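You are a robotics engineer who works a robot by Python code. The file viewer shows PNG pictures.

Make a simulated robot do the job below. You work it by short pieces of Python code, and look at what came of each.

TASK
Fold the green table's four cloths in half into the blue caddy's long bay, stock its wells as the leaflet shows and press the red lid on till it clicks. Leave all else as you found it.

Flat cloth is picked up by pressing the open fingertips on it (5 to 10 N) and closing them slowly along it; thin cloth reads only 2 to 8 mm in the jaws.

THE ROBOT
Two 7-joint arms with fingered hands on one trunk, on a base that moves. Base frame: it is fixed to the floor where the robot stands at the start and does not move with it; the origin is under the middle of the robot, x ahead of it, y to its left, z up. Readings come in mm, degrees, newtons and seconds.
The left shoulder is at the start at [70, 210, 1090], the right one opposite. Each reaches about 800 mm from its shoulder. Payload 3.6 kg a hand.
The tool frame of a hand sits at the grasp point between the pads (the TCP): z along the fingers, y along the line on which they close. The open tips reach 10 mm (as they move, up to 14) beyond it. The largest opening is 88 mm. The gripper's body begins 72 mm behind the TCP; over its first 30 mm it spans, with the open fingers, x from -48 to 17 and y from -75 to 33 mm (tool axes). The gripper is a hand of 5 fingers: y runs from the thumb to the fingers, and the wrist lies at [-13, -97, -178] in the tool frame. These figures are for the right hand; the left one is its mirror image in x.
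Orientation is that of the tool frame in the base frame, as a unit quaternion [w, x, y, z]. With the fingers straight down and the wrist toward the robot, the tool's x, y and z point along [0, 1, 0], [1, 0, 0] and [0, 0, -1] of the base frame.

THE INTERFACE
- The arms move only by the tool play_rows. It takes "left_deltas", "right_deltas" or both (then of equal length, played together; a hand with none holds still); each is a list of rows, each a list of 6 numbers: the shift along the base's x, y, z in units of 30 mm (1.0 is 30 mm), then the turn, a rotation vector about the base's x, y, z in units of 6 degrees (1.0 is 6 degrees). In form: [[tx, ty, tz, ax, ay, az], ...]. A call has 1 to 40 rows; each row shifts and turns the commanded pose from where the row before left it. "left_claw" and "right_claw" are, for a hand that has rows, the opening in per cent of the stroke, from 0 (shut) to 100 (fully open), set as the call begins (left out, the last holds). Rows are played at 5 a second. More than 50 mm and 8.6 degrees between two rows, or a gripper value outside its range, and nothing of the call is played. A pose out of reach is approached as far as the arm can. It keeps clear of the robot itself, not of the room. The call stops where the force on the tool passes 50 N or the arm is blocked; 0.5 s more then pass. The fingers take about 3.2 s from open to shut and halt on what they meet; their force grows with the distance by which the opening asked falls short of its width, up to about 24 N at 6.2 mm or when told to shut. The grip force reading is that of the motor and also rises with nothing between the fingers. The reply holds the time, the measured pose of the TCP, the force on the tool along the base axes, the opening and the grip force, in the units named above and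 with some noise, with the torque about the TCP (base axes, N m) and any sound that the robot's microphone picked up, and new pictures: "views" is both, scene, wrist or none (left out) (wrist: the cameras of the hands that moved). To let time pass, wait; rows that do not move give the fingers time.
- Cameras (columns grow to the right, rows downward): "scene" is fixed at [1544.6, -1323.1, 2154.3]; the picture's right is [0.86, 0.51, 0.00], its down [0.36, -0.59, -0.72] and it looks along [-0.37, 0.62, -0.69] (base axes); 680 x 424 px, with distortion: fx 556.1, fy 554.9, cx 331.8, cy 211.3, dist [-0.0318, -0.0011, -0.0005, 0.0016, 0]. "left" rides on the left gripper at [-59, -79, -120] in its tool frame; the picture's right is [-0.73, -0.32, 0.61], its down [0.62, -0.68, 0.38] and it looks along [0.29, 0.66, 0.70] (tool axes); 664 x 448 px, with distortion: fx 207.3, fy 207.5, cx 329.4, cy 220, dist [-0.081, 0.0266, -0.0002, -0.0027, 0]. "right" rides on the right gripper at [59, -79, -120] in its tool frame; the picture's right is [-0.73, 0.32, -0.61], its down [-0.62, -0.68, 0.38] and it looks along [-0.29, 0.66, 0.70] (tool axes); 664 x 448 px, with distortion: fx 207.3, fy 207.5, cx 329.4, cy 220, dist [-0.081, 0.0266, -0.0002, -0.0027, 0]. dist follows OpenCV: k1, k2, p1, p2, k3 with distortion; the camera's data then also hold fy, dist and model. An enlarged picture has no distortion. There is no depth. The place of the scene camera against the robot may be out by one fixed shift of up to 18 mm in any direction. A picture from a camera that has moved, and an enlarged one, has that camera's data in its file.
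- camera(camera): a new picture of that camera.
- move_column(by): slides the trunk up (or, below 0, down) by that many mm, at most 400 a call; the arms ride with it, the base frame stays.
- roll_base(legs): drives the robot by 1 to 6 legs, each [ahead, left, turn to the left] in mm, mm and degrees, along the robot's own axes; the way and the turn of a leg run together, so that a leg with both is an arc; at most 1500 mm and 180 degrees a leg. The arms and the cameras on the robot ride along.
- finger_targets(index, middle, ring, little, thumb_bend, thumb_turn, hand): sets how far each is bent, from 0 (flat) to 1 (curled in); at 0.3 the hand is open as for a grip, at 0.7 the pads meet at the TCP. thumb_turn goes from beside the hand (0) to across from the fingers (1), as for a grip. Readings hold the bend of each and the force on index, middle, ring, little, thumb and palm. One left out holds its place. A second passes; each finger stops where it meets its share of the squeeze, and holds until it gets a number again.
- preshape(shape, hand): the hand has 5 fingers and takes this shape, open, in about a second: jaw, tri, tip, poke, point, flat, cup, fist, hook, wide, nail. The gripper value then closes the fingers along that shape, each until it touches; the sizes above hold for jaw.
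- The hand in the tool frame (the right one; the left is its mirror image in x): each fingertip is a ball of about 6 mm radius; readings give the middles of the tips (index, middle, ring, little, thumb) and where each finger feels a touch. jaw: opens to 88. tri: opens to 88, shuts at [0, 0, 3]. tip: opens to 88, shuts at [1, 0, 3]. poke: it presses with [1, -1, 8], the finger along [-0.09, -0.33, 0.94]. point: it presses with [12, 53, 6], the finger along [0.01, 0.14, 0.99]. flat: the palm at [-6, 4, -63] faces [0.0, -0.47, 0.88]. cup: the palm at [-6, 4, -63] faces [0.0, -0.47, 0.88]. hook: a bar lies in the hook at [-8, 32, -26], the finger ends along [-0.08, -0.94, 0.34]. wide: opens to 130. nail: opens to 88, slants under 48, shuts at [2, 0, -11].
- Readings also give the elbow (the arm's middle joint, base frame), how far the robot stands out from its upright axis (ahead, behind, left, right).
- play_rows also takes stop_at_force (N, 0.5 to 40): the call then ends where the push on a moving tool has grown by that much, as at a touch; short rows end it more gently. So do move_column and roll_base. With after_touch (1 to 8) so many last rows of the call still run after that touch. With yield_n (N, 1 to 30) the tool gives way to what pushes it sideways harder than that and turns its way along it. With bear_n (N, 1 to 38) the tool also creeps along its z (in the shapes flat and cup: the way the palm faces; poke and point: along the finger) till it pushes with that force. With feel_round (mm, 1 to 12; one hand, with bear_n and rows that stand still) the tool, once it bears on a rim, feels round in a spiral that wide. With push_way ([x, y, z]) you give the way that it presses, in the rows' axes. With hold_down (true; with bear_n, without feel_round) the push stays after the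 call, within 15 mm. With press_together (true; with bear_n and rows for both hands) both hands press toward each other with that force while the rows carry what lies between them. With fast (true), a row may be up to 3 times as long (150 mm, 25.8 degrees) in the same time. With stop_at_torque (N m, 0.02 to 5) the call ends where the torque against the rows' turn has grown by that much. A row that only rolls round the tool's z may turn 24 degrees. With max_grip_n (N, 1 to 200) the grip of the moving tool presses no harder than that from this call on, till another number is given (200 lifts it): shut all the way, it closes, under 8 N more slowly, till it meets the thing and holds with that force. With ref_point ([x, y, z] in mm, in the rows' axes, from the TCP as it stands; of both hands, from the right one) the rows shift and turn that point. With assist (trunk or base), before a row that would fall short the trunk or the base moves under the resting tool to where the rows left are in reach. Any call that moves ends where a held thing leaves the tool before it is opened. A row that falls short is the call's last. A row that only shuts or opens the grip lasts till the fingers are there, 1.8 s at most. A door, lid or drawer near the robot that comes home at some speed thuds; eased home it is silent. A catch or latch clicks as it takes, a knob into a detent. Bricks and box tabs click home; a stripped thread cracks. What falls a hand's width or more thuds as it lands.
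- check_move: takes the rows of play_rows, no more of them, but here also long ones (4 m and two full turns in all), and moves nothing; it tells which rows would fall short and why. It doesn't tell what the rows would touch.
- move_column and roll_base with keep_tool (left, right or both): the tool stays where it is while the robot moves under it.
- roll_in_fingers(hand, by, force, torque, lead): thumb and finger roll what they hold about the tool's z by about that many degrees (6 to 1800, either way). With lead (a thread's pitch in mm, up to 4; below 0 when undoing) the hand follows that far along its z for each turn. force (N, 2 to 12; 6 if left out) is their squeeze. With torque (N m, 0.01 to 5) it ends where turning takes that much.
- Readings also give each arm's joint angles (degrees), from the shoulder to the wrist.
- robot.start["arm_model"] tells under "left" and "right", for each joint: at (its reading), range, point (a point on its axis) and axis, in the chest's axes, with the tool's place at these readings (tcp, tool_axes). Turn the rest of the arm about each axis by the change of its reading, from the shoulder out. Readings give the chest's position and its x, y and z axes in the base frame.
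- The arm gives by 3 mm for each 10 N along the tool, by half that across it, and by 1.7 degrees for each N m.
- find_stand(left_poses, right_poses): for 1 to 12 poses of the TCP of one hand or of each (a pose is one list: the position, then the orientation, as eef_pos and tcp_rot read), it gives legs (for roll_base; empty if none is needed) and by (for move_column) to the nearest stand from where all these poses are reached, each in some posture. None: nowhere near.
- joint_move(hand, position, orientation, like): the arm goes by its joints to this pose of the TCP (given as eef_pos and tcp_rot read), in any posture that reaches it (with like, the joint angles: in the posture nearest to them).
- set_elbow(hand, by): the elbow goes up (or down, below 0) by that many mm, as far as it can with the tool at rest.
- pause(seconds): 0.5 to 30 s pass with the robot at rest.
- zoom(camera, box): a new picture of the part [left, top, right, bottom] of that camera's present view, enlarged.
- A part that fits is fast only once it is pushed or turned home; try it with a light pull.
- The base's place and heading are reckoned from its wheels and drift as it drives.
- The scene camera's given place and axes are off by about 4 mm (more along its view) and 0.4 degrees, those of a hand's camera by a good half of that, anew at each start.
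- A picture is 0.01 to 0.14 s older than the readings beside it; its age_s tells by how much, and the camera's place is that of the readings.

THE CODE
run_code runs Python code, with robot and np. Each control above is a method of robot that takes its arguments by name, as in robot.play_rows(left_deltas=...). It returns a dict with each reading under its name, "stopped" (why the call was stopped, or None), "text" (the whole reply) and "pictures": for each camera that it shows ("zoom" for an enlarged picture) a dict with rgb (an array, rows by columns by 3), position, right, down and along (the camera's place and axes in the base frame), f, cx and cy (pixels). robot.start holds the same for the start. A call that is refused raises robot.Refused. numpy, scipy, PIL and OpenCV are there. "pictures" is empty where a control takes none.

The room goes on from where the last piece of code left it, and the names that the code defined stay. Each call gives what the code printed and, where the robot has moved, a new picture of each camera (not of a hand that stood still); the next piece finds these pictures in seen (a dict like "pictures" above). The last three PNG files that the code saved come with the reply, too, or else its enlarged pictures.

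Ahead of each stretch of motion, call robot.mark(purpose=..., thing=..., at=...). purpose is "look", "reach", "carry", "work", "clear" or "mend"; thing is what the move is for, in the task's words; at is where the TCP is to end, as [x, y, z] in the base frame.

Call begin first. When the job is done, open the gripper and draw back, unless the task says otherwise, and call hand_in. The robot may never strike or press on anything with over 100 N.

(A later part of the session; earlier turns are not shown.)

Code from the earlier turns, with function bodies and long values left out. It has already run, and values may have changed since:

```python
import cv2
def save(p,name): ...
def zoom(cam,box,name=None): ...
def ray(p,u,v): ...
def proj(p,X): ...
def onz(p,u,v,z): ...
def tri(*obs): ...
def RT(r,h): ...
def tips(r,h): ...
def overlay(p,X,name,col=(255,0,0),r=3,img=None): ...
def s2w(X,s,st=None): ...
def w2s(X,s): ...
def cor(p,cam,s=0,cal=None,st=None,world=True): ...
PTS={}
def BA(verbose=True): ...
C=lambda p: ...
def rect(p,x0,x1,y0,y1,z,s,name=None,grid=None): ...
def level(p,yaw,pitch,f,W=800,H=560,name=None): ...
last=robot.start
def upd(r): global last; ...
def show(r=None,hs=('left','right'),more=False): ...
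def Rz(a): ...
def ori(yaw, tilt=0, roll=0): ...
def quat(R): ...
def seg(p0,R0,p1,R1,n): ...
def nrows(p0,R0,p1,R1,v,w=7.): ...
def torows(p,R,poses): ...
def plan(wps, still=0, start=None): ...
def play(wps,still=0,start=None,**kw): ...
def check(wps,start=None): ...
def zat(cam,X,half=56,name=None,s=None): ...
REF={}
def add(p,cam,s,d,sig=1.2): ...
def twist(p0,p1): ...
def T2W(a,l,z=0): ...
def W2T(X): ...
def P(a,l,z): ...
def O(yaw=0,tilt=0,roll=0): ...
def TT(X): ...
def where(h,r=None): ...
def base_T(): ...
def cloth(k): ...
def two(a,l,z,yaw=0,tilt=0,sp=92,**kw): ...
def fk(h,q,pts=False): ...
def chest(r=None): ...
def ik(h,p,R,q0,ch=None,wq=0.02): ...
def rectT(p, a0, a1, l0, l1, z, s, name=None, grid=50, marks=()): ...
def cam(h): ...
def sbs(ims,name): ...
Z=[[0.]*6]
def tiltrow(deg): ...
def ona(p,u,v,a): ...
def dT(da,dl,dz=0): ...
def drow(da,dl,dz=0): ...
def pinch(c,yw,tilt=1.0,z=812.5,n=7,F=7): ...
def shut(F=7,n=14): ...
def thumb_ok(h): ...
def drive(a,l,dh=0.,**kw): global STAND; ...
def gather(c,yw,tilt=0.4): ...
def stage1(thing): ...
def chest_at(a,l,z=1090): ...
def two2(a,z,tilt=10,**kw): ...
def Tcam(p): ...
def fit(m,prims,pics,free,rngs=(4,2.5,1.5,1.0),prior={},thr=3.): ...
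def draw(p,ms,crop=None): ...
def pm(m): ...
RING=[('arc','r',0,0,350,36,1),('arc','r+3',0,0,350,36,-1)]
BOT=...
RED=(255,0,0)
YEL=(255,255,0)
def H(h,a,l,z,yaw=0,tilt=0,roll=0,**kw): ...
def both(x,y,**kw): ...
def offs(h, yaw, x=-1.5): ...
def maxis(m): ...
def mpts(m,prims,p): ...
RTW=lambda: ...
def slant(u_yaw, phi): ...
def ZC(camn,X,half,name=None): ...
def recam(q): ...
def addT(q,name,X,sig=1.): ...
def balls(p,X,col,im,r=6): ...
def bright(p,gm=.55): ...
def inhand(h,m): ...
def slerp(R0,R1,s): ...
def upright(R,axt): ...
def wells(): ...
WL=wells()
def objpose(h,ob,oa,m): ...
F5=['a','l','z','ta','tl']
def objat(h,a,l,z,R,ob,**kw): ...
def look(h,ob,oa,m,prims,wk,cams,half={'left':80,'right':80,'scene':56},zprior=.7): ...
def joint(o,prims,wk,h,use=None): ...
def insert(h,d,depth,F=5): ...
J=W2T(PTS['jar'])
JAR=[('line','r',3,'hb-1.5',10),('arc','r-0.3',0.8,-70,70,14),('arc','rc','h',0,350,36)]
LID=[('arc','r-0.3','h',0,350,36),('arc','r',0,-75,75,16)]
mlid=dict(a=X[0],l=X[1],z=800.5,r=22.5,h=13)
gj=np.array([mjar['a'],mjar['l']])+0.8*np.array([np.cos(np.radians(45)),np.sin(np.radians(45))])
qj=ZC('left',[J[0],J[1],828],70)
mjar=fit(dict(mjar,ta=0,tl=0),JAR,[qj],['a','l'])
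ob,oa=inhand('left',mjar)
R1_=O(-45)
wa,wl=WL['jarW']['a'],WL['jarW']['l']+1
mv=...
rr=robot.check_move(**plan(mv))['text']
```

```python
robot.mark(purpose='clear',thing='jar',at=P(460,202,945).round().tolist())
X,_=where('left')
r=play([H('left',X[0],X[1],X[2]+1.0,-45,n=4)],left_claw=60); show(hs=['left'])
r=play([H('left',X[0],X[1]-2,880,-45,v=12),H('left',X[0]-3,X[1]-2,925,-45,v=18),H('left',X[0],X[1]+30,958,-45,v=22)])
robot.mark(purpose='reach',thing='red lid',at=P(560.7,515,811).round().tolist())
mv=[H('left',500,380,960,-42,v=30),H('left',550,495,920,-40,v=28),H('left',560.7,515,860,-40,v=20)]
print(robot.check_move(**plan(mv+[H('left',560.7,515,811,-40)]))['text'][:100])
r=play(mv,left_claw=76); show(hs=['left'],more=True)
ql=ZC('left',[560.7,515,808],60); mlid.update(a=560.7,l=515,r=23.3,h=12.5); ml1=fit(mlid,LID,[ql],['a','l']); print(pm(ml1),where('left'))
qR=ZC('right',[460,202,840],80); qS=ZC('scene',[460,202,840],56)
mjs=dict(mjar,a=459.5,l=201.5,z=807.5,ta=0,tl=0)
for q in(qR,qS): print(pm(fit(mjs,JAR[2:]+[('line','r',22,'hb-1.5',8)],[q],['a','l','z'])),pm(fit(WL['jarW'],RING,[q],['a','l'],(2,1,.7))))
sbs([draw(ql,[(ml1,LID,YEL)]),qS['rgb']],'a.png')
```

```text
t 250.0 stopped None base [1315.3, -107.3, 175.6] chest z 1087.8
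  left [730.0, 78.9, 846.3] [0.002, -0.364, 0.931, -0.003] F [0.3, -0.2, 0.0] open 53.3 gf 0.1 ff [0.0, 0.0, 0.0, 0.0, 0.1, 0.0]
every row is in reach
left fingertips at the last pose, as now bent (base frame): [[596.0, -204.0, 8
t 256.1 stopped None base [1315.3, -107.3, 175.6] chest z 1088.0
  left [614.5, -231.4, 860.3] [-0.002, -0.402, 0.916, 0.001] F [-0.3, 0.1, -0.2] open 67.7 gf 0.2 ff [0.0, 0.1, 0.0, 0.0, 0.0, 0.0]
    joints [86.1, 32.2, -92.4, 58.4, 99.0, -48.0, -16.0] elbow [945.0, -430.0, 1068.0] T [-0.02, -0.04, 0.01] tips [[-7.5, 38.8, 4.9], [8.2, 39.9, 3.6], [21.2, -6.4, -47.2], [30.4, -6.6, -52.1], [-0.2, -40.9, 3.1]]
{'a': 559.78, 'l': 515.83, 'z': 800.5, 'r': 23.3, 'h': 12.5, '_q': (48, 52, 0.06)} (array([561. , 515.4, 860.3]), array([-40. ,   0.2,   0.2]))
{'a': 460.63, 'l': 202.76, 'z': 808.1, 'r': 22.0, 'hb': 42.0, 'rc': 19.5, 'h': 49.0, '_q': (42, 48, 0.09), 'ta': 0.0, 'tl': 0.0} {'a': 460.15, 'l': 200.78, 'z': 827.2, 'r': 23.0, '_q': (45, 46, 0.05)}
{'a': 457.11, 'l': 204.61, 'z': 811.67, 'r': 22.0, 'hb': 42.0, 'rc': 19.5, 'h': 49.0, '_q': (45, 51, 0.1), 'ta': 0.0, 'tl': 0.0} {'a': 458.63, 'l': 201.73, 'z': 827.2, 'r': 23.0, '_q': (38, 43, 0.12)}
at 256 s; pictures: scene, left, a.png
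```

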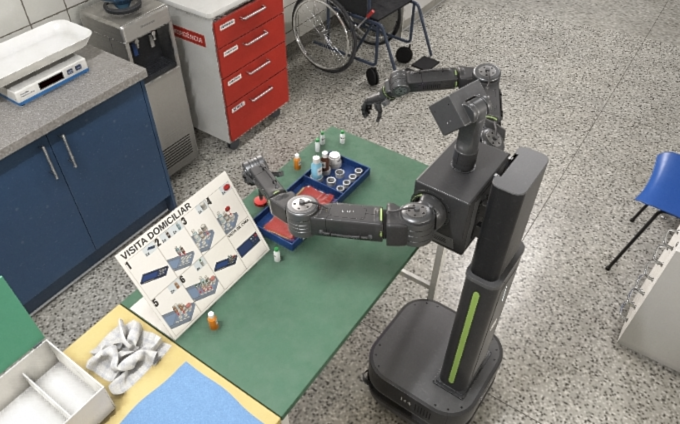

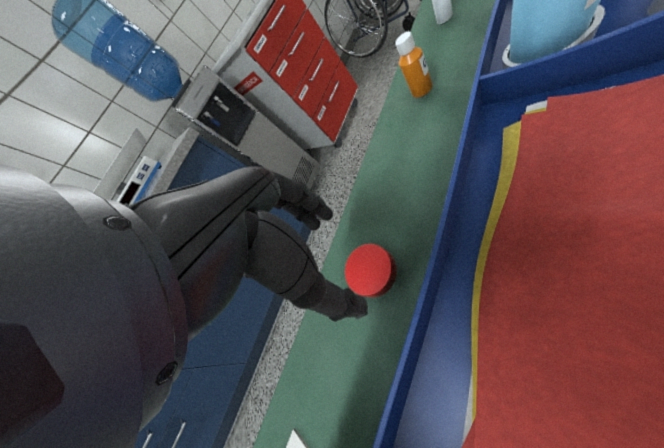

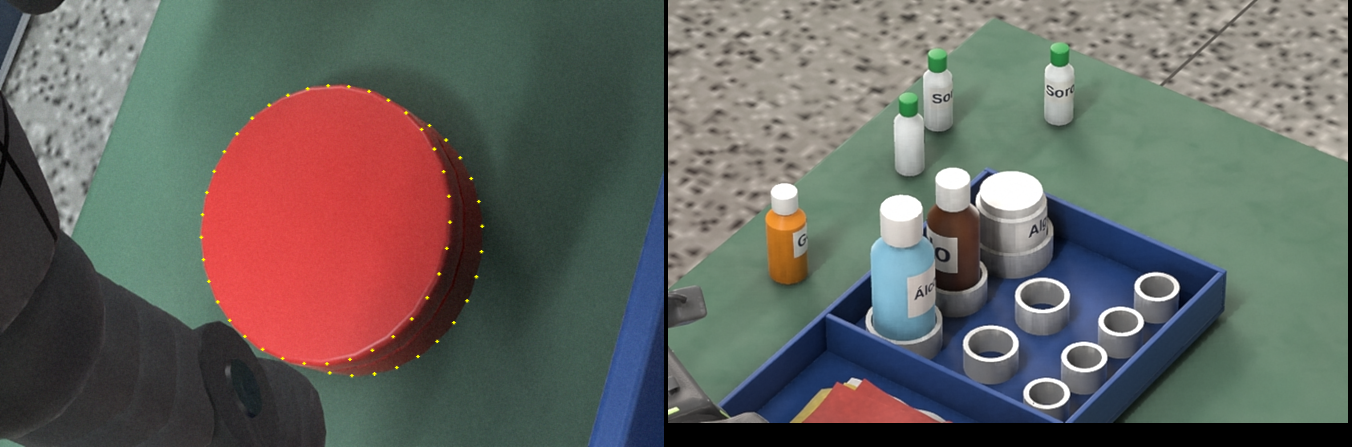

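```python
gl=np.array([ml1['a'],ml1['l']])+0.5*np.array([np.cos(np.radians(-40)),np.sin(np.radians(-40))])
r=play([H('left',*gl,826,-40,v=14),H('left',*gl,811.7,-40,v=7)]); show(hs=['left'])
r=upd(robot.play_rows(left_deltas=Z*7,left_claw=0,max_grip_n=12)); show(hs=['left'],more=True)
ql=ZC('left',[*gl,808],70); ml1=fit(dict(ml1,ta=0,tl=0),LID,[ql],['a','l']); print(pm(ml1),where('left'))
ob,oa=inhand('left',ml1); print(ob)
sbs([draw(ql,[(ml1,LID,YEL)])],'a.png')
```

```text
t 258.2 stopped None base [1315.3, -107.3, 175.6] chest z 1088.0
  left [615.7, -231.5, 811.9] [-0.002, -0.402, 0.916, 0.001] F [0.2, -0.6, 0.5] open 67.7 gf 0.0 ff [0.1, 0.0, 0.0, 0.1, 0.0, 0.1]
t 261.2 stopped None base [1315.3, -107.3, 175.6] chest z 1088.0
  left [615.8, -231.2, 811.5] [-0.002, -0.402, 0.916, 0.001] F [0.0, -0.6, 0.2] open 38.5 gf 11.8 ff [5.4, 6.2, 0.1, 0.0, 11.5, 0.0]
    joints [80.6, 30.9, -91.6, 55.8, 97.9, -44.0, -18.3] elbow [946.0, -424.0, 1042.0] T [0.03, -0.03, -0.02] tips [[-7.3, 23.9, 3.2], [7.7, 25.4, 3.9], [21.1, -4.8, -53.3], [30.0, -6.5, -58.3], [-0.2, -28.5, 2.0]]
{'a': 559.12, 'l': 516.45, 'z': 800.5, 'r': 23.3, 'h': 12.5, '_q': (30, 39, 0.12), 'ta': 0.0, 'tl': 0.0} (array([559.7, 515.2, 811.5]), array([-40. ,   0.2,   0.2]))
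[ 0.6 -1.3 11. ]
at 261 s; pictures: scene, left, a.png
```

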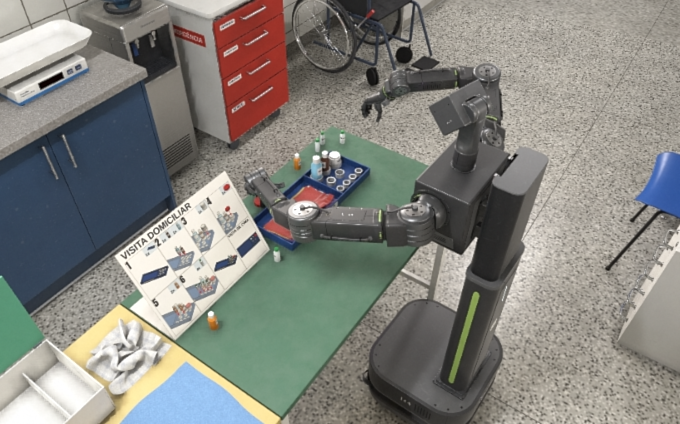

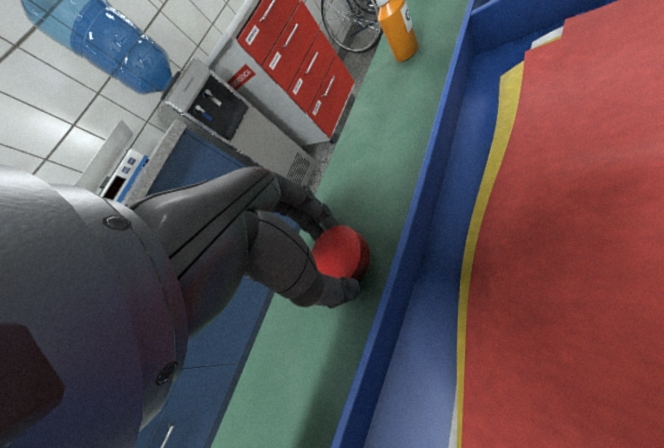

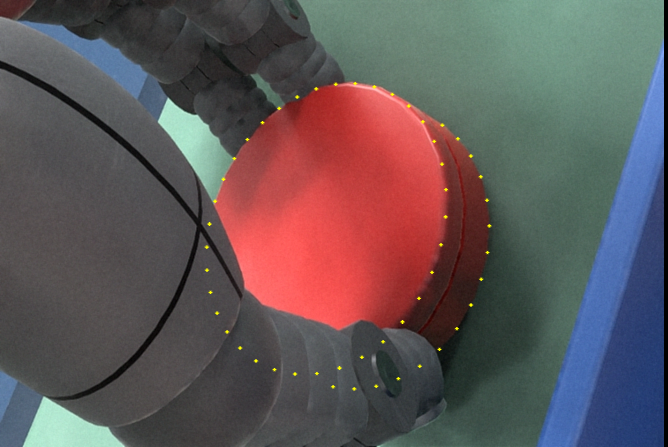

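```python
R1_=Rz(-5)@upright(RT(last,'left')[0],oa); ja,jl=459.3,202.5
robot.mark(purpose='carry',thing='red lid',at=objat('left',ja,jl,851,R1_,ob)['left'][0].round().tolist())
mv=[objat('left',560,515,845,O(-40),ob,v=15),objat('left',540,470,915,O(-41),ob,v=26),objat('left',495,370,950,O(-43),ob,v=30),objat('left',ja,jl+28,948,R1_,ob,v=30),objat('left',ja-2,jl-2,915,R1_,ob,v=18),objat('left',ja,jl,869,R1_,ob,v=13)]
rr=robot.check_move(**plan(mv))['text']; print(rr[:100])
if rr.startswith('every'):
    r=play(mv); show(hs=['left'],more=True)
    m=objpose('left',ob,oa,ml1); print(pm(m))
    qL=ZC('left',[ja,jl,860],70); qR=ZC('right',[ja,jl,860],70)
    NECK=[('arc','rc','h',-100,100,22),('line','rc','h-5','h-1',3),('line','r',22,'hb-1.5',8)]
    res_={}
    for cn,q in(('left',qL),('right',qR)):
        a_=fit(m,LID,[q],F5,(3,2,1.3,.9),prior={'z':.7,'ta':2,'tl':2}); b_=fit(dict(mjs,z=808),NECK,[q],['a','l'],(3,2,1.3,.9)); w_=fit(WL['jarW'],RING,[q],['a','l'],(3,2,1,.7)); res_[cn]=(a_,b_,w_,q)
        print(cn,'lid',[round(float(a_[k]),2) for k in F5],a_['_q'],'jar',round(b_['a'],2),round(b_['l'],2),b_['_q'],'well',round(w_['a'],2),round(w_['l'],2))
    sbs([draw(q,[(a_,LID,YEL),(b_,NECK,RED)]) for a_,b_,w_,q in res_.values()],'a.png')
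```

```text
every row is in reach
left fingertips at the last pose, as now bent (base frame): [[719.0, 100.0, 87
t 266.8 stopped None base [1315.3, -107.3, 175.6] chest z 1087.3
  left [729.6, 78.8, 880.1] [-0.001, -0.361, 0.933, 0.001] F [0.3, 0.2, 0.5] open 38.2 gf 11.8 ff [5.6, 6.2, 0.0, 0.0, 11.8, 0.0]
    joints [93.6, -0.4, -101.8, 63.6, 81.9, -46.6, 27.4] elbow [927.0, -259.0, 1100.0] T [-0.06, 0.0, 0.03] tips [[-7.3, 23.9, 3.2], [7.7, 25.4, 3.9], [20.5, -4.5, -54.8], [31.7, -5.2, -58.8], [-1.3, -27.6, 3.3]]
{'a': 459.74, 'l': 201.6, 'z': 869.1, 'r': 23.3, 'h': 12.5, '_q': (30, 39, 0.12), 'ta': 0.1, 'tl': 0.03}
left lid [457.64, 202.22, 870.27, -4.19, -0.32] (27, 38, 0.13) jar 459.69 201.95 (24, 30, 0.13) well 459.01 201.13
right lid [458.6, 199.87, 870.67, -3.99, -3.36] (34, 49, 0.16) jar 460.86 202.84 (27, 34, 0.11) well 460.24 200.79
at 267 s; pictures: scene, left, a.png
```

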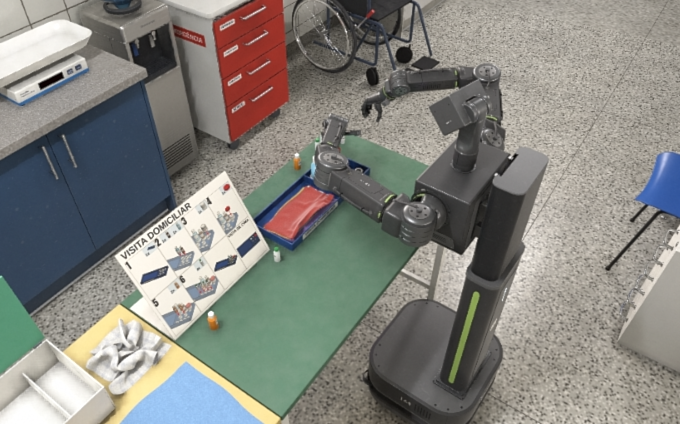

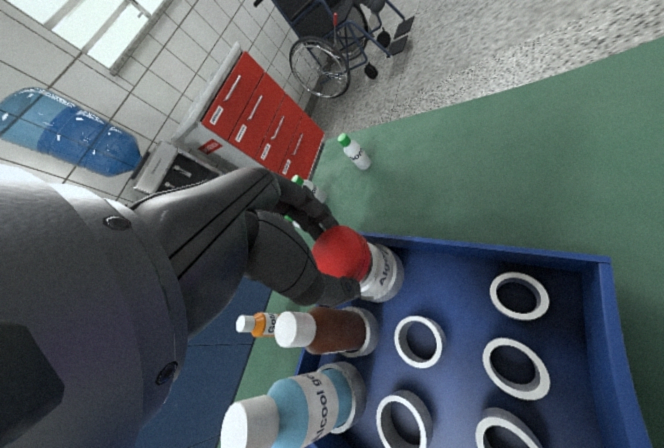

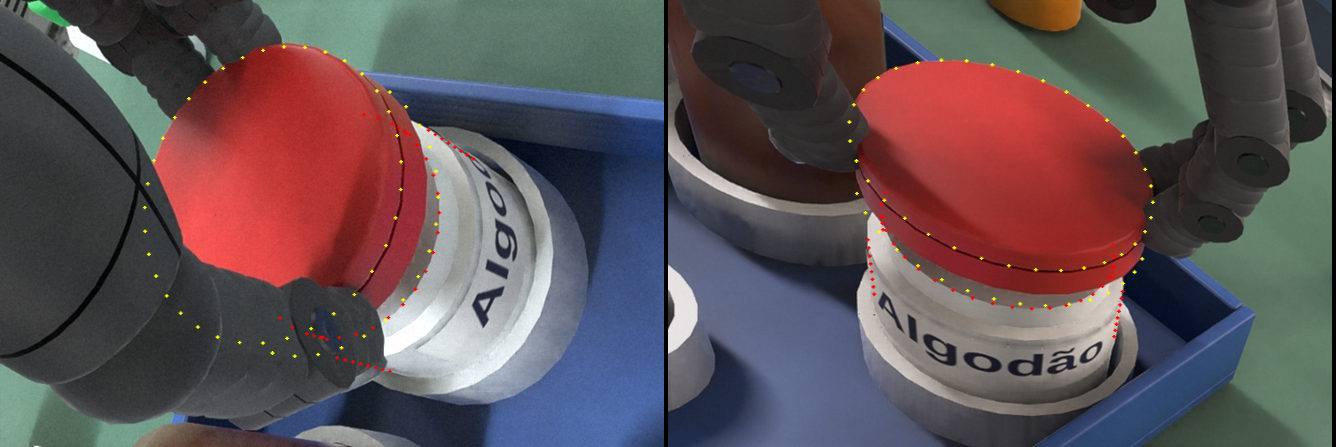

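```python
def chan(q,f):
    p=dict(q); x=q['rgb'].astype(float); v=np.clip(f(x[...,0],x[...,1],x[...,2]),0,255); p['rgb']=np.repeat(v[...,None],3,2); return p
redn=lambda R,G,B: 255*np.clip(((R-G)/(R+G+10)-.05)/.3,0,1)
LID2=[('arc','r-0.3','h-0.2',100,260,22,-1),('arc','r',0,-80,80,22,-1)]
out={}
for cn,(a_,b_,w_,q) in res_.items():
    a2=fit(dict(m,z=871),LID2,[chan(q,redn)],F5,(4,2.5,1.5,1),prior={'z':1,'ta':3,'tl':3},thr=15); print(cn,[round(float(a2[k]),2) for k in F5],a2['_q']); out[cn]=a2
qs=[]
for cn,(a_,b_,w_,q) in res_.items():
    q2=dict(q); q2['position']=q['position']+[WL['jarW']['a']-w_['a'],WL['jarW']['l']-w_['l'],0]; qs.append(q2)
lj=fit(out['left'],LID2,[chan(q,redn) for q in qs],F5,(3,2,1.3,.9),thr=15); print('joint lid',[round(float(lj[k]),2) for k in F5],lj['_q'])
jj=fit(dict(mjs,a=460.4,l=203.3,z=808),NECK,qs,F5,(2,1.3,.9),prior={'z':1,'ta':1,'tl':1}); print('joint jar',[round(float(jj[k]),2) for k in F5],jj['_q'],'top',np.array([jj['a'],jj['l'],jj['z']])+maxis(jj)*49)
sbs([draw(q,[(lj,LID2,YEL),(jj,NECK,(0,255,0))]) for q in qs],'a.png')
```

```text
left [458.47, 201.86, 870.48, 1.2, -0.27] (29, 30, 0.08)
right [459.43, 200.53, 870.7, 0.79, 0.29] (45, 47, 0.07)
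joint lid [459.79, 202.39, 869.65, 0.39, -0.31] (68, 71, 0.11)
joint jar [459.93, 203.36, 810.45, -0.83, -0.39] (52, 70, 0.1) top [459.2 203.  859.4]
at 267 s; pictures: a.png
```

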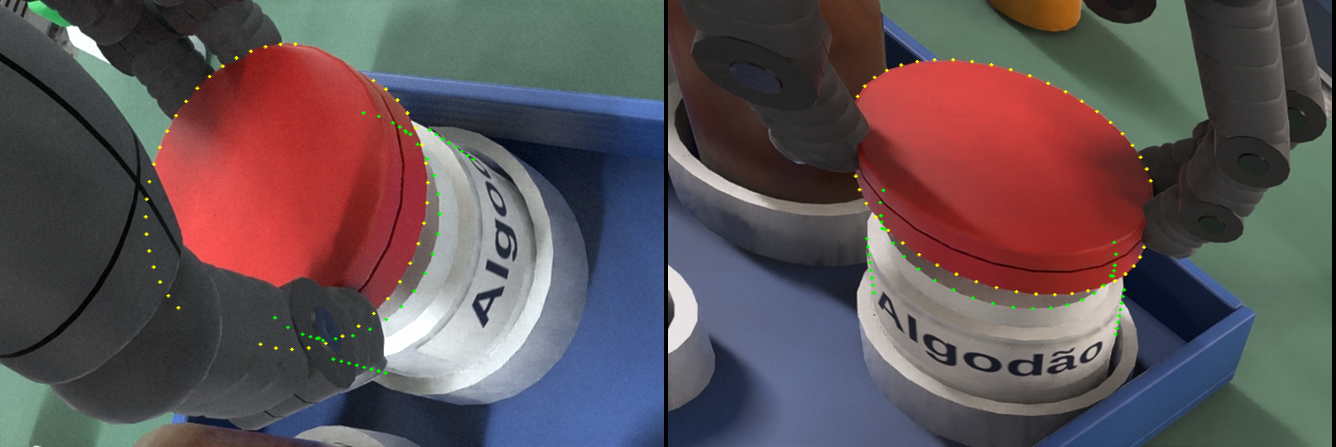

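```python
robot.mark(purpose='carry',thing='red lid',at=(np.array(last['left_eef_pos'])-[0,0,17]).round().tolist())
rows=[drow(-0.2,0.7,-2)]+[drow(0,0,-3)]*2+[drow(0,0,-1.5)]*8
z0=last['left_eef_pos'][2]; r=upd(robot.play_rows(left_deltas=rows,stop_at_force=3)); show(hs=['left'],more=True); print('down',z0-last['left_eef_pos'][2])
print([ln for ln in last['text'].split('\n') if not ln.startswith(('left_','right_'))])
qL=ZC('left',[ja,jl,855],60); qR=ZC('right',[ja,jl,855],60,'a.png')
def lidfit(pairs,m0):
    qs=[]
    for q in pairs:
        w_=fit(WL['jarW'],RING,[q],['a','l'],(3,2,1,.7)); q2=dict(q); q2['position']=q['position']+[WL['jarW']['a']-w_['a'],WL['jarW']['l']-w_['l'],0]; qs.append(q2)
    lj=fit(m0,LID2,[chan(q,redn) for q in qs],F5,(4,2.5,1.3,.9),thr=15); print('lid',[round(float(lj[k]),2) for k in F5],lj['_q']); return lj,qs
l2,qs=lidfit([qL,qR],dict(lj,z=lj['z']-(z0-last['left_eef_pos'][2])))
sbs([draw(q,[(l2,LID2,YEL)]) for q in qs],'b.png')
```

```text
t 269.3 stopped stopped in row 10 (left hand): the force on the tool changed by as much as was asked; the commanded pose now lies on the row's line, as far along as the tool got base [1315.3, -107.3, 175.5] chest z 1087.2
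  left [729.7, 76.9, 866.3] [-0.001, -0.361, 0.933, 0.001] F [0.4, -0.2, 2.1] open 38.2 gf 11.7 ff [6.2, 6.7, 0.1, 0.0, 12.3, 0.1]
    joints [92.1, -0.2, -102.2, 63.7, 80.5, -45.6, 27.8] elbow [926.0, -260.0, 1092.0] T [0.05, -0.06, -0.01] tips [[-7.3, 23.9, 3.2], [7.7, 25.4, 3.9], [21.0, -2.7, -54.8], [31.2, -4.7, -60.0], [0.8, -28.2, 2.0]]
down 13.800000000000068
['time_s: 269.3', "left joints allow a turn about the tool's z of: [40.0, -70.0]", 'trunk travel left (down, up): [-623.0, 317.0]', 'robot x, y, heading: [1315.3, -107.3, 175.5]', 'stands out: [650.0, 270.0, 270.0, 560.0]', 'chest position: [1312.6, -106.8, 1087.2]', 'chest axes: [[-0.997, 0.0776, -0.003], [-0.0776, -0.997, 0.0018], [-0.0029, 0.002, 1.0]]', "stopped in row 10 (left hand): the force on the tool changed by as much as was asked; the commanded pose now lies on the row's line, as far along as the tool got"]
lid [459.1, 203.84, 856.37, 6.25, 5.12] (71, 73, 0.06)
at 269 s; pictures: scene, left, a.png, b.png
```

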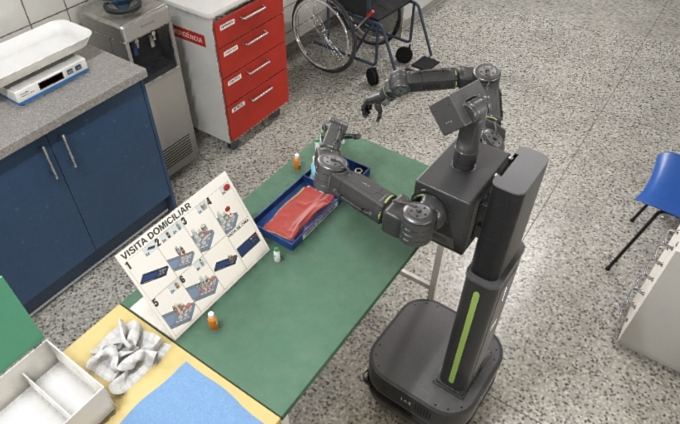

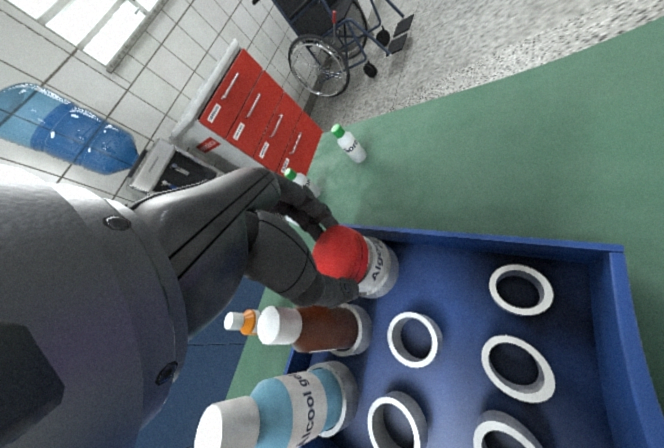

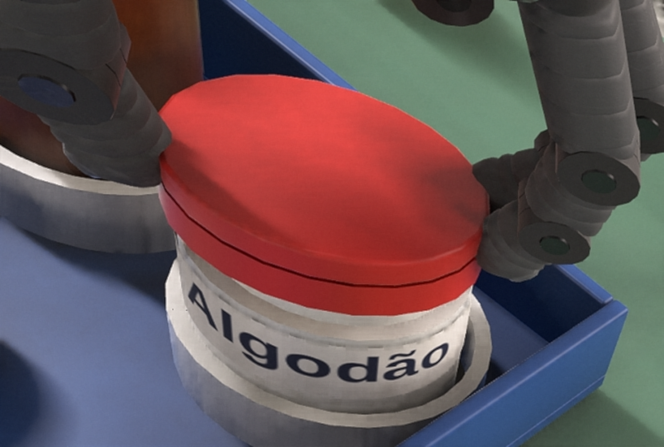

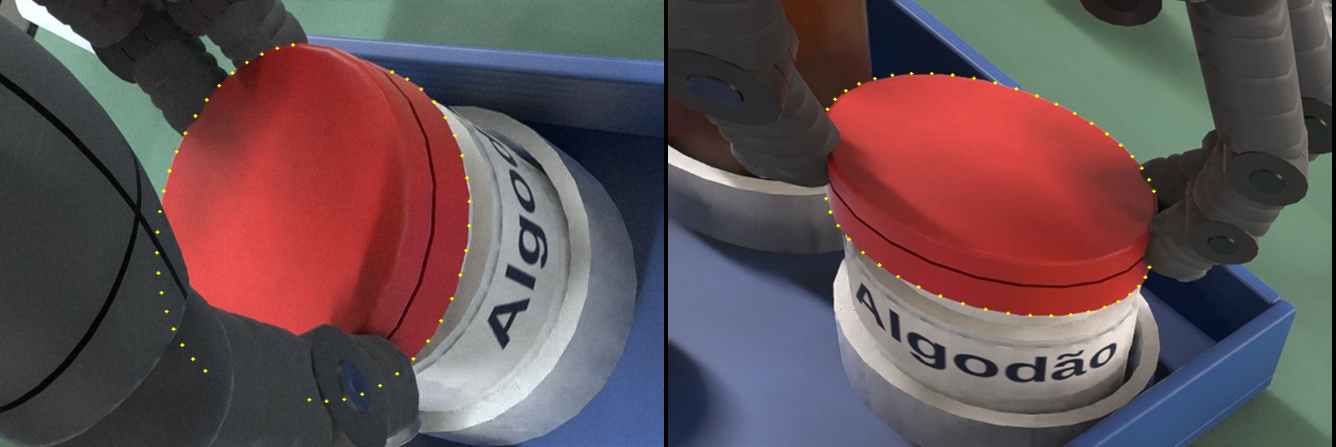

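```python
robot.mark(purpose='mend',thing='red lid',at=(np.array(last['left_eef_pos'])-[0,0,4]).round().tolist())
z1=last['left_eef_pos'][2]; X0=TT(last['left_eef_pos'])
rows=[drow(-0.5,-0.8,0.6),drow(-0.6,-0.9,0),drow(0,0,0)]+[drow(0,0,-1.2)]*6
r=upd(robot.play_rows(left_deltas=rows,stop_at_force=3)); show(hs=['left'],more=True); print('moved',TT(last['left_eef_pos'])-X0)
print([ln for ln in last['text'].split('\n') if 'click' in ln or 'sound' in ln or 'hear' in ln])
qL=ZC('left',[ja,jl,855],60); qR=ZC('right',[ja,jl,855],60,'a.png')
l2,qs=lidfit([qL,qR],dict(l2,z=l2['z']-(z1-last['left_eef_pos'][2]),ta=3,tl=3,a=l2['a']-1,l=l2['l']-1.5))
sbs([draw(q,[(l2,LID2,YEL)]) for q in qs],'b.png')
```

```text
t 271.6 stopped stopped in row 9 (left hand): the force on the tool changed by as much as was asked; the commanded pose now lies on the row's line, as far along as the tool got base [1315.3, -107.3, 175.6] chest z 1087.2
  left [730.8, 78.6, 863.8] [-0.002, -0.361, 0.933, 0.002] F [-0.3, 0.5, 1.9] open 37.8 gf 12.1 ff [6.1, 7.1, 0.0, 0.0, 12.4, 0.0]
    joints [91.7, -0.4, -102.2, 63.6, 79.9, -45.5, 28.2] elbow [926.0, -259.0, 1091.0] T [-0.04, -0.06, -0.01] tips [[-7.3, 23.9, 3.2], [7.7, 25.4, 3.9], [21.0, -2.7, -54.8], [31.2, -4.7, -60.0], [0.8, -28.2, 2.0]]
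moved [-1.  -1.7 -2.5]
[]
lid [459.14, 202.85, 853.72, 0.39, -1.24] (70, 70, 0.09)
at 272 s; pictures: scene, a.png, b.png
```

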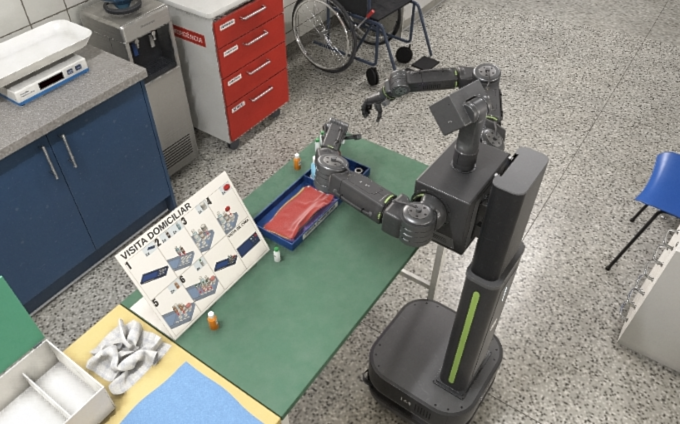

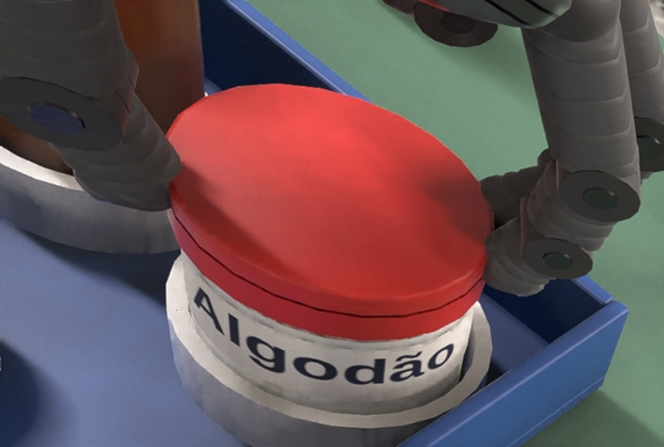

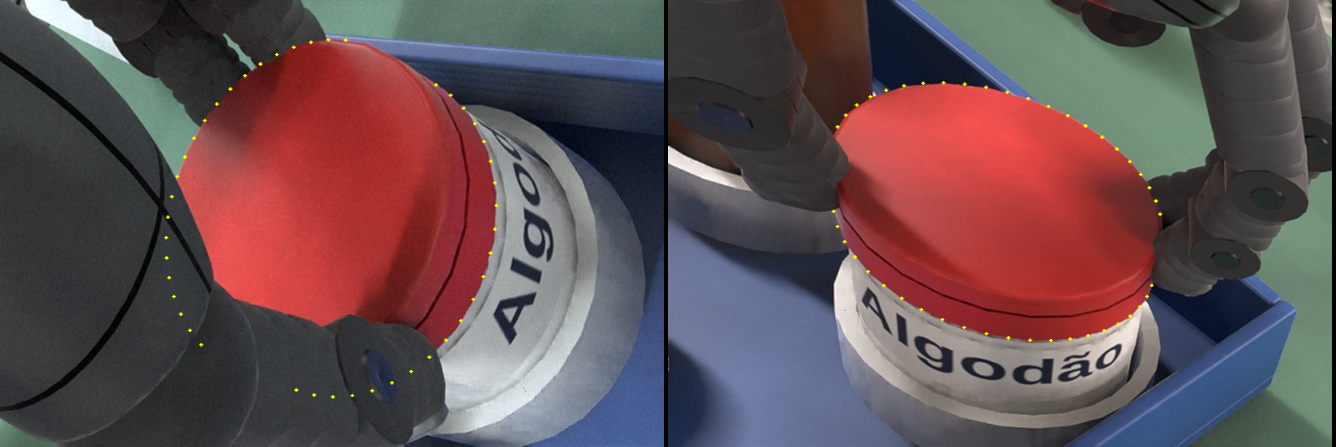

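```python
R,t=RT(last,'left')
qh=ZC('right',TT(t+R@np.array([10,5,-30.])),130)
def tool2T(h,X): R,t=RT(last,h); return TT(np.asarray(X,float)@R.T+t)
def side(q,h,x,y0=-80,y1=70,z0=-90,z1=20,s=.25):
    ys=np.arange(y0,y1,s);zs=np.arange(z0,z1,s);Y,Zz=np.meshgrid(ys,zs)
    uv=proj(q,tool2T(h,np.c_[np.full(Y.size,x),Y.ravel(),Zz.ravel()])).astype('float32')
    im=cv2.remap(bright(q,.7),uv[:,0].reshape(Y.shape),uv[:,1].reshape(Y.shape),cv2.INTER_CUBIC)
    for y in range(y0,y1,10): u=int((y-y0)/s); im[::4,u]=(0,255,255); cv2.putText(im,str(y),(u+1,10),0,.3,(255,255,0),1)
    for z in range(z0,z1,10): v=int((z-z0)/s); im[v,::4]=(0,255,255); cv2.putText(im,str(z),(1,v-1),0,.3,(255,255,0),1)
    return im
sbs([side(qh,'left',-10),side(qh,'left',21)],'a.png'); save(qh,'b.png'); print(last['left_bend'],last['left_fingertips'])
```

```text
[0.53, 0.53, 1.0, 1.0, 0.55, 1.0] [[-7.3, 23.9, 3.2], [7.7, 25.4, 3.9], [21.0, -2.7, -54.8], [31.2, -4.7, -60.0], [0.8, -28.2, 2.0]]
at 272 s; pictures: a.png, b.png
```

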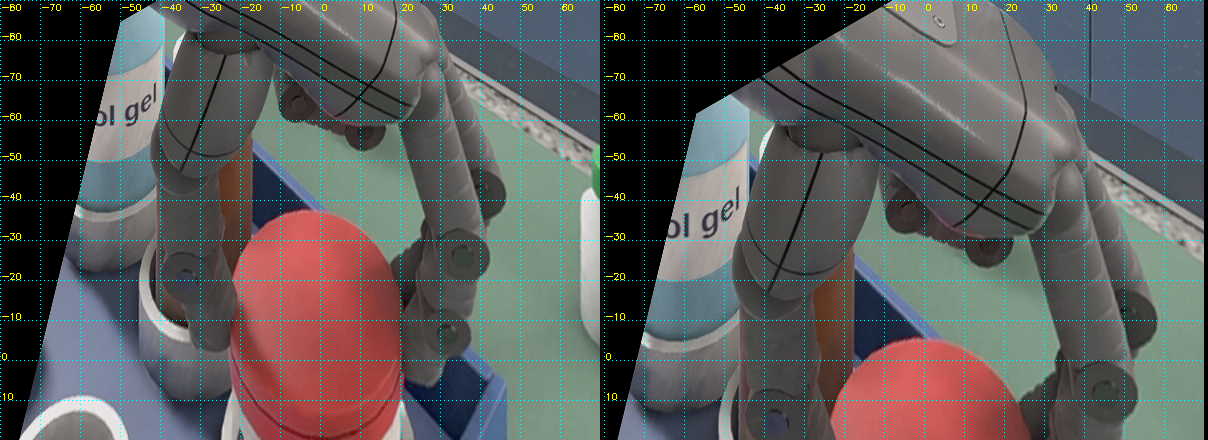

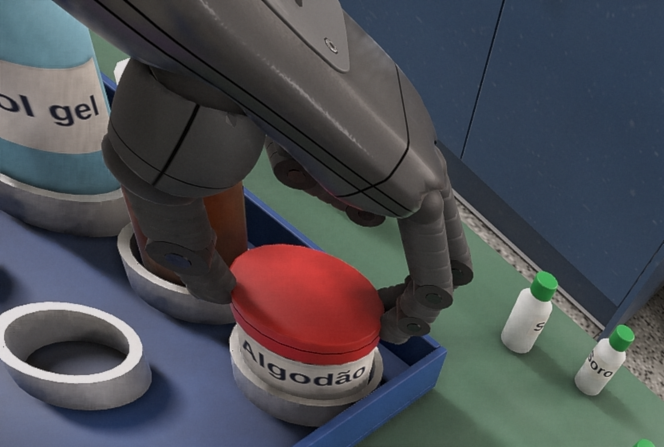

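```python
robot.mark(purpose='clear',thing='red lid',at=P(440,330,965).round().tolist())
X,_=where('left')
r=upd(robot.play_rows(left_deltas=Z*4,left_claw=62)); show(hs=['left'])
r=play([H('left',X[0],X[1]-1,890,-45,v=12),H('left',X[0]-4,X[1]-1,930,-45,v=18),H('left',440,250,962,-40,v=24),H('left',390,480,965,-8,v=32,w=5)],left_claw=None) if False else play([H('left',X[0],X[1]-1,890,-45,v=12),H('left',X[0]-4,X[1]-1,930,-45,v=18),H('left',440,250,962,-40,v=24),H('left',385,500,965,-5,v=32,w=5)])
show(hs=['left'],more=True)
qR=ZC('right',[ja,jl,855],60); qS=ZC('scene',[ja,jl,855],56); l3,qs=lidfit([qR],l2)
SMALL={}
q0=Tcam(C(REF['wells'])); 
mo=dict(z=800.5,r=12.5,hb=46,rc=8.3,hc=14,h=66); ms=dict(z=800.5,r=9.4,hb=40,rc=6.4,hc=12,h=58)
for k,m0 in(('orTop',mo),('salA',ms),('salB',ms),('salC',ms)):
    X=W2T(PTS[k]); m_=fit(dict(m0,a=X[0],l=X[1]),BOT,[q0],['a','l','r','rc','h'],(2.5,1.5,1)); q=ZC('right',[X[0],X[1],830],45); m2_=fit(m_,BOT,[q],['a','l','r','rc','h'],(3,1.5,1)); print(k,pm(m_),pm(m2_),sep='\n  '); SMALL[k]=(m_,m2_,q)
sbs([draw(SMALL[k][2],[(SMALL[k][1],BOT,RED)]) for k in('orTop','salC')],'a.png'); sbs([draw(qs[0],[(l3,LID2,YEL)]),qS['rgb']],'b.png')
```

```text
t 273.4 stopped None base [1315.3, -107.3, 175.6] chest z 1087.3
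  left [730.8, 78.5, 863.4] [-0.001, -0.361, 0.933, 0.001] F [-0.4, 0.3, 0.6] open 54.4 gf 0.1 ff [0.0, 0.0, 0.0, 0.0, 0.1, 0.0]
t 277.5 stopped None base [1315.3, -107.3, 175.5] chest z 1086.7
  left [790.5, -224.2, 965.5] [-0.001, -0.659, 0.752, 0.0] F [-0.1, 0.4, 0.4] open 54.4 gf 0.1 ff [0.0, 0.1, 0.0, 0.0, 0.0, 0.0]
    joints [113.7, 50.3, -106.9, 119.5, 68.6, -69.4, 71.4] elbow [1011.0, -515.0, 1167.0] T [-0.09, -0.04, 0.04] tips [[-7.1, 33.4, 3.3], [6.7, 33.3, 2.8], [20.9, -5.2, -47.5], [31.8, -7.0, -51.9], [0.0, -34.0, 2.1]]
lid [458.56, 202.45, 854.65, 0.16, -0.75] (44, 44, 0.09)
orTop
  {'z': 800.5, 'r': 12.44, 'hb': 46.0, 'rc': 8.15, 'hc': 14.0, 'h': 64.94, 'a': 568.69, 'l': 288.67, '_q': (59, 62, 0.07)}
  {'z': 800.5, 'r': 12.46, 'hb': 46.0, 'rc': 8.18, 'hc': 14.0, 'h': 65.05, 'a': 569.48, 'l': 289.55, '_q': (57, 58, 0.05)}
code75:14: RuntimeWarning: invalid value encountered in arccos
  ph=np.arccos(min(r/D,.99))
salA
  {'z': 800.5, 'r': 9.61, 'hb': 40.0, 'rc': 6.0, 'hc': 12.0, 'h': 56.86, 'a': 567.81, 'l': 159.2, '_q': (61, 62, 0.03)}
  {'z': 800.5, 'r': 9.54, 'hb': 40.0, 'rc': 6.18, 'hc': 12.0, 'h': 57.13, 'a': 568.28, 'l': 160.56, '_q': (62, 62, 0.04)}
salB
  {'z': 800.5, 'r': 9.51, 'hb': 40.0, 'rc': 5.95, 'hc': 12.0, 'h': 57.04, 'a': 579.8, 'l': 109.9, '_q': (57, 62, 0.01)}
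  {'z': 800.5, 'r': 9.57, 'hb': 40.0, 'rc': 6.16, 'hc': 12.0, 'h': 57.24, 'a': 580.31, 'l': 111.09, '_q': (58, 61, 0.07)}
salC
  {'z': 800.5, 'r': 9.55, 'hb': 40.0, 'rc': 5.91, 'hc': 12.0, 'h': 56.95, 'a': 517.91, 'l': 59.3, '_q': (58, 62, 0.05)}
  {'z': 800.5, 'r': 9.54, 'hb': 40.0, 'rc': 6.16, 'hc': 12.0, 'h': 57.23, 'a': 518.35, 'l': 60.84, '_q': (60, 62, 0.04)}
at 278 s; pictures: scene, left, a.png, b.png
```

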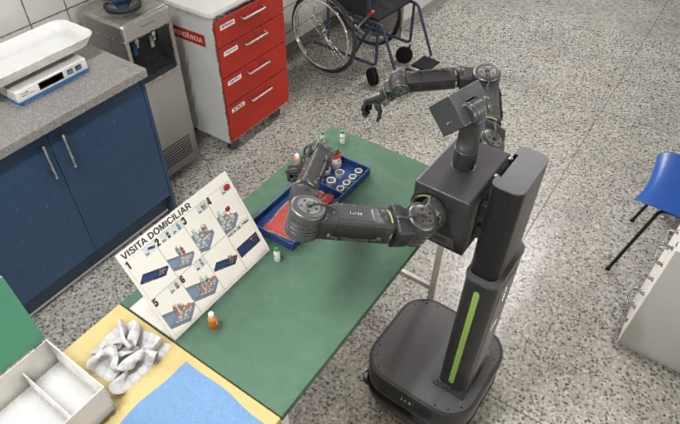

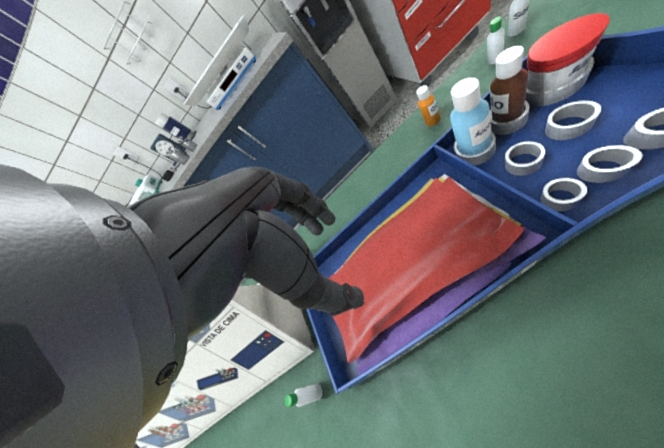

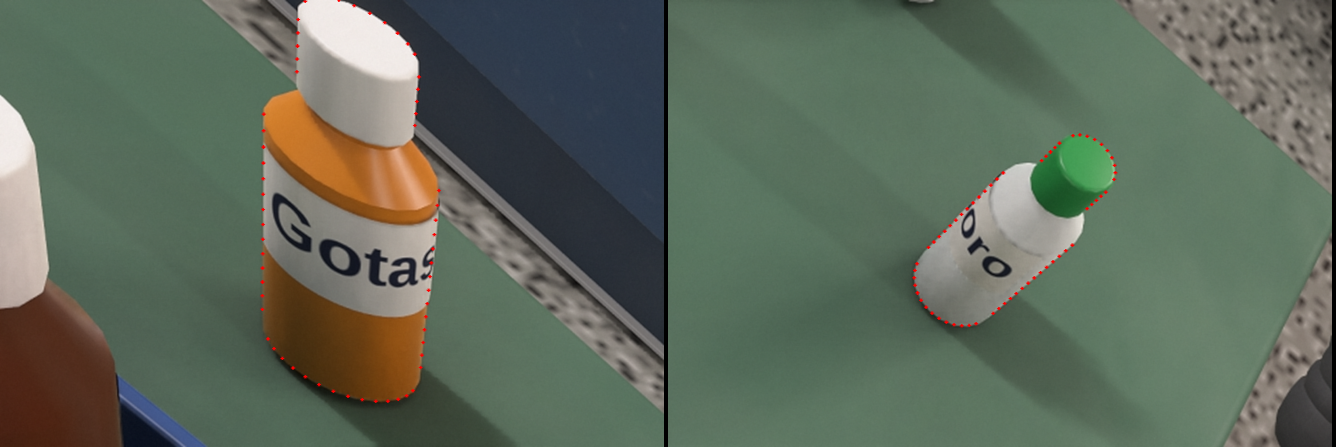

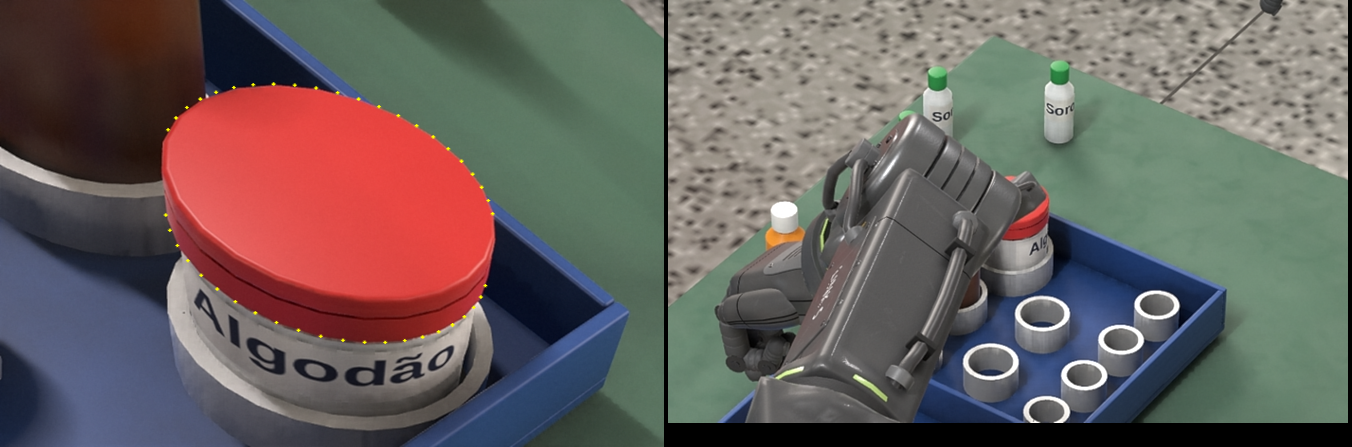

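```python
LIDREF=(qR,l3)
mo.update(r=12.45,rc=8.2,h=65.,hc=13,hb=44); ms.update(r=9.55,rc=6.1,h=57.2,hc=11,hb=38)
def gxy(h,m,yaw,y=2.7,x=None):
    x=(-1.8 if h=='right' else 0.) if x is None else x
    return np.array([m['a'],m['l']])+offs(h,yaw,x)+y*np.array([np.cos(np.radians(yaw)),np.sin(np.radians(yaw))])
X=W2T(PTS['or2']); o2=dict(mo,a=X[0]+1,l=X[1]+1); o1=dict(mo,a=569.3,l=289.3)
g1=gxy('right',o1,0); g2=gxy('left',o2,30)
mv=[both(H('left',345,640,965,8),H('right',470,110,960,0),v=26,w=4),both(H('left',330,830,960,20),H('right',540,220,955,0),v=22,w=4),both(H('left',*g2,940,30),H('right',*g1,925,0),v=18,w=4),both(H('left',*g2,900,30),H('right',*g1,892,0),v=11)]
rr=robot.check_move(**plan(mv+[both(H('left',*g2,862,30),H('right',*g1,862,0))]))['text']; print(rr[:200])
if rr.startswith('every'):
    robot.mark(purpose='reach',thing='orange bottles',at=P(*g1,862).round().tolist())
    r=play(mv,left_claw=44,right_claw=44); show(more=True); print(where('left'),where('right'))
    q1=ZC('right',[o1['a'],o1['l'],835],60); q2=ZC('left',[o2['a'],o2['l'],835],60)
    o1=fit(o1,BOT,[q1],['a','l']); o2=fit(o2,BOT,[q2],['a','l']); print(pm(o1),pm(o2))
    sbs([draw(q2,[(o2,BOT,RED)]),draw(q1,[(o1,BOT,RED)])],'a.png')
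```

```text
every row is in reach
left fingertips at the last pose, as now bent (base frame): [[783.0, -733.0, 858.0], [789.0, -745.0, 858.0], [829.0, -740.0, 908.0], [836.0, -748.0, 913.0], [846.0, -708.0, 859.0
t 284.6 stopped None base [1315.3, -107.3, 175.6] chest z 1087.6
  left [814.7, -723.9, 899.1] [0.0, 0.854, -0.521, -0.001] F [0.0, -0.2, 0.1] open 39.6 gf 0.1 ff [0.0, 0.0, 0.0, 0.0, 0.1, 0.0]
    joints [108.0, 93.4, -108.3, 80.6, 75.2, -54.7, 23.5] elbow [1194.0, -619.0, 1082.0] T [0.01, -0.02, 0.01] tips [[-6.8, 24.8, 2.4], [7.7, 25.2, 3.3], [20.5, -6.4, -45.9], [31.8, -7.0, -51.9], [0.4, -26.0, 2.3]]
  right [613.8, -8.1, 892.1] [0.001, -0.691, 0.723, -0.001] F [-0.1, -0.5, 0.0] open 37.4 gf 0.0 ff [0.1, 0.1, 0.0, 0.0, 0.0, 0.1]
    joints [98.7, 9.2, -113.0, 54.5, 80.6, -51.5, 52.8] elbow [960.0, 152.0, 1123.0] T [0.03, -0.01, -0.01] tips [[5.1, 25.1, 2.1], [-9.9, 25.3, 4.2], [-23.1, 26.0, 0.3], [-35.7, 28.8, -9.7], [0.0, -26.2, 2.4]]
(array([338.4, 998.2, 899.1]), array([29.9,  0.1, -0.1])) (array([571.9, 292.4, 892.1]), array([ 0. , -0.2, -0. ]))
{'z': 800.5, 'r': 12.45, 'hb': 44.0, 'rc': 8.2, 'hc': 13.0, 'h': 65.0, 'a': 568.47, 'l': 291.11, '_q': (58, 62, 0.07)} {'z': 800.5, 'r': 12.45, 'hb': 44.0, 'rc': 8.2, 'hc': 13.0, 'h': 65.0, 'a': 335.33, 'l': 997.31, '_q': (48, 62, 0.19)}
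at 285 s; pictures: scene, right, left, a.png
```

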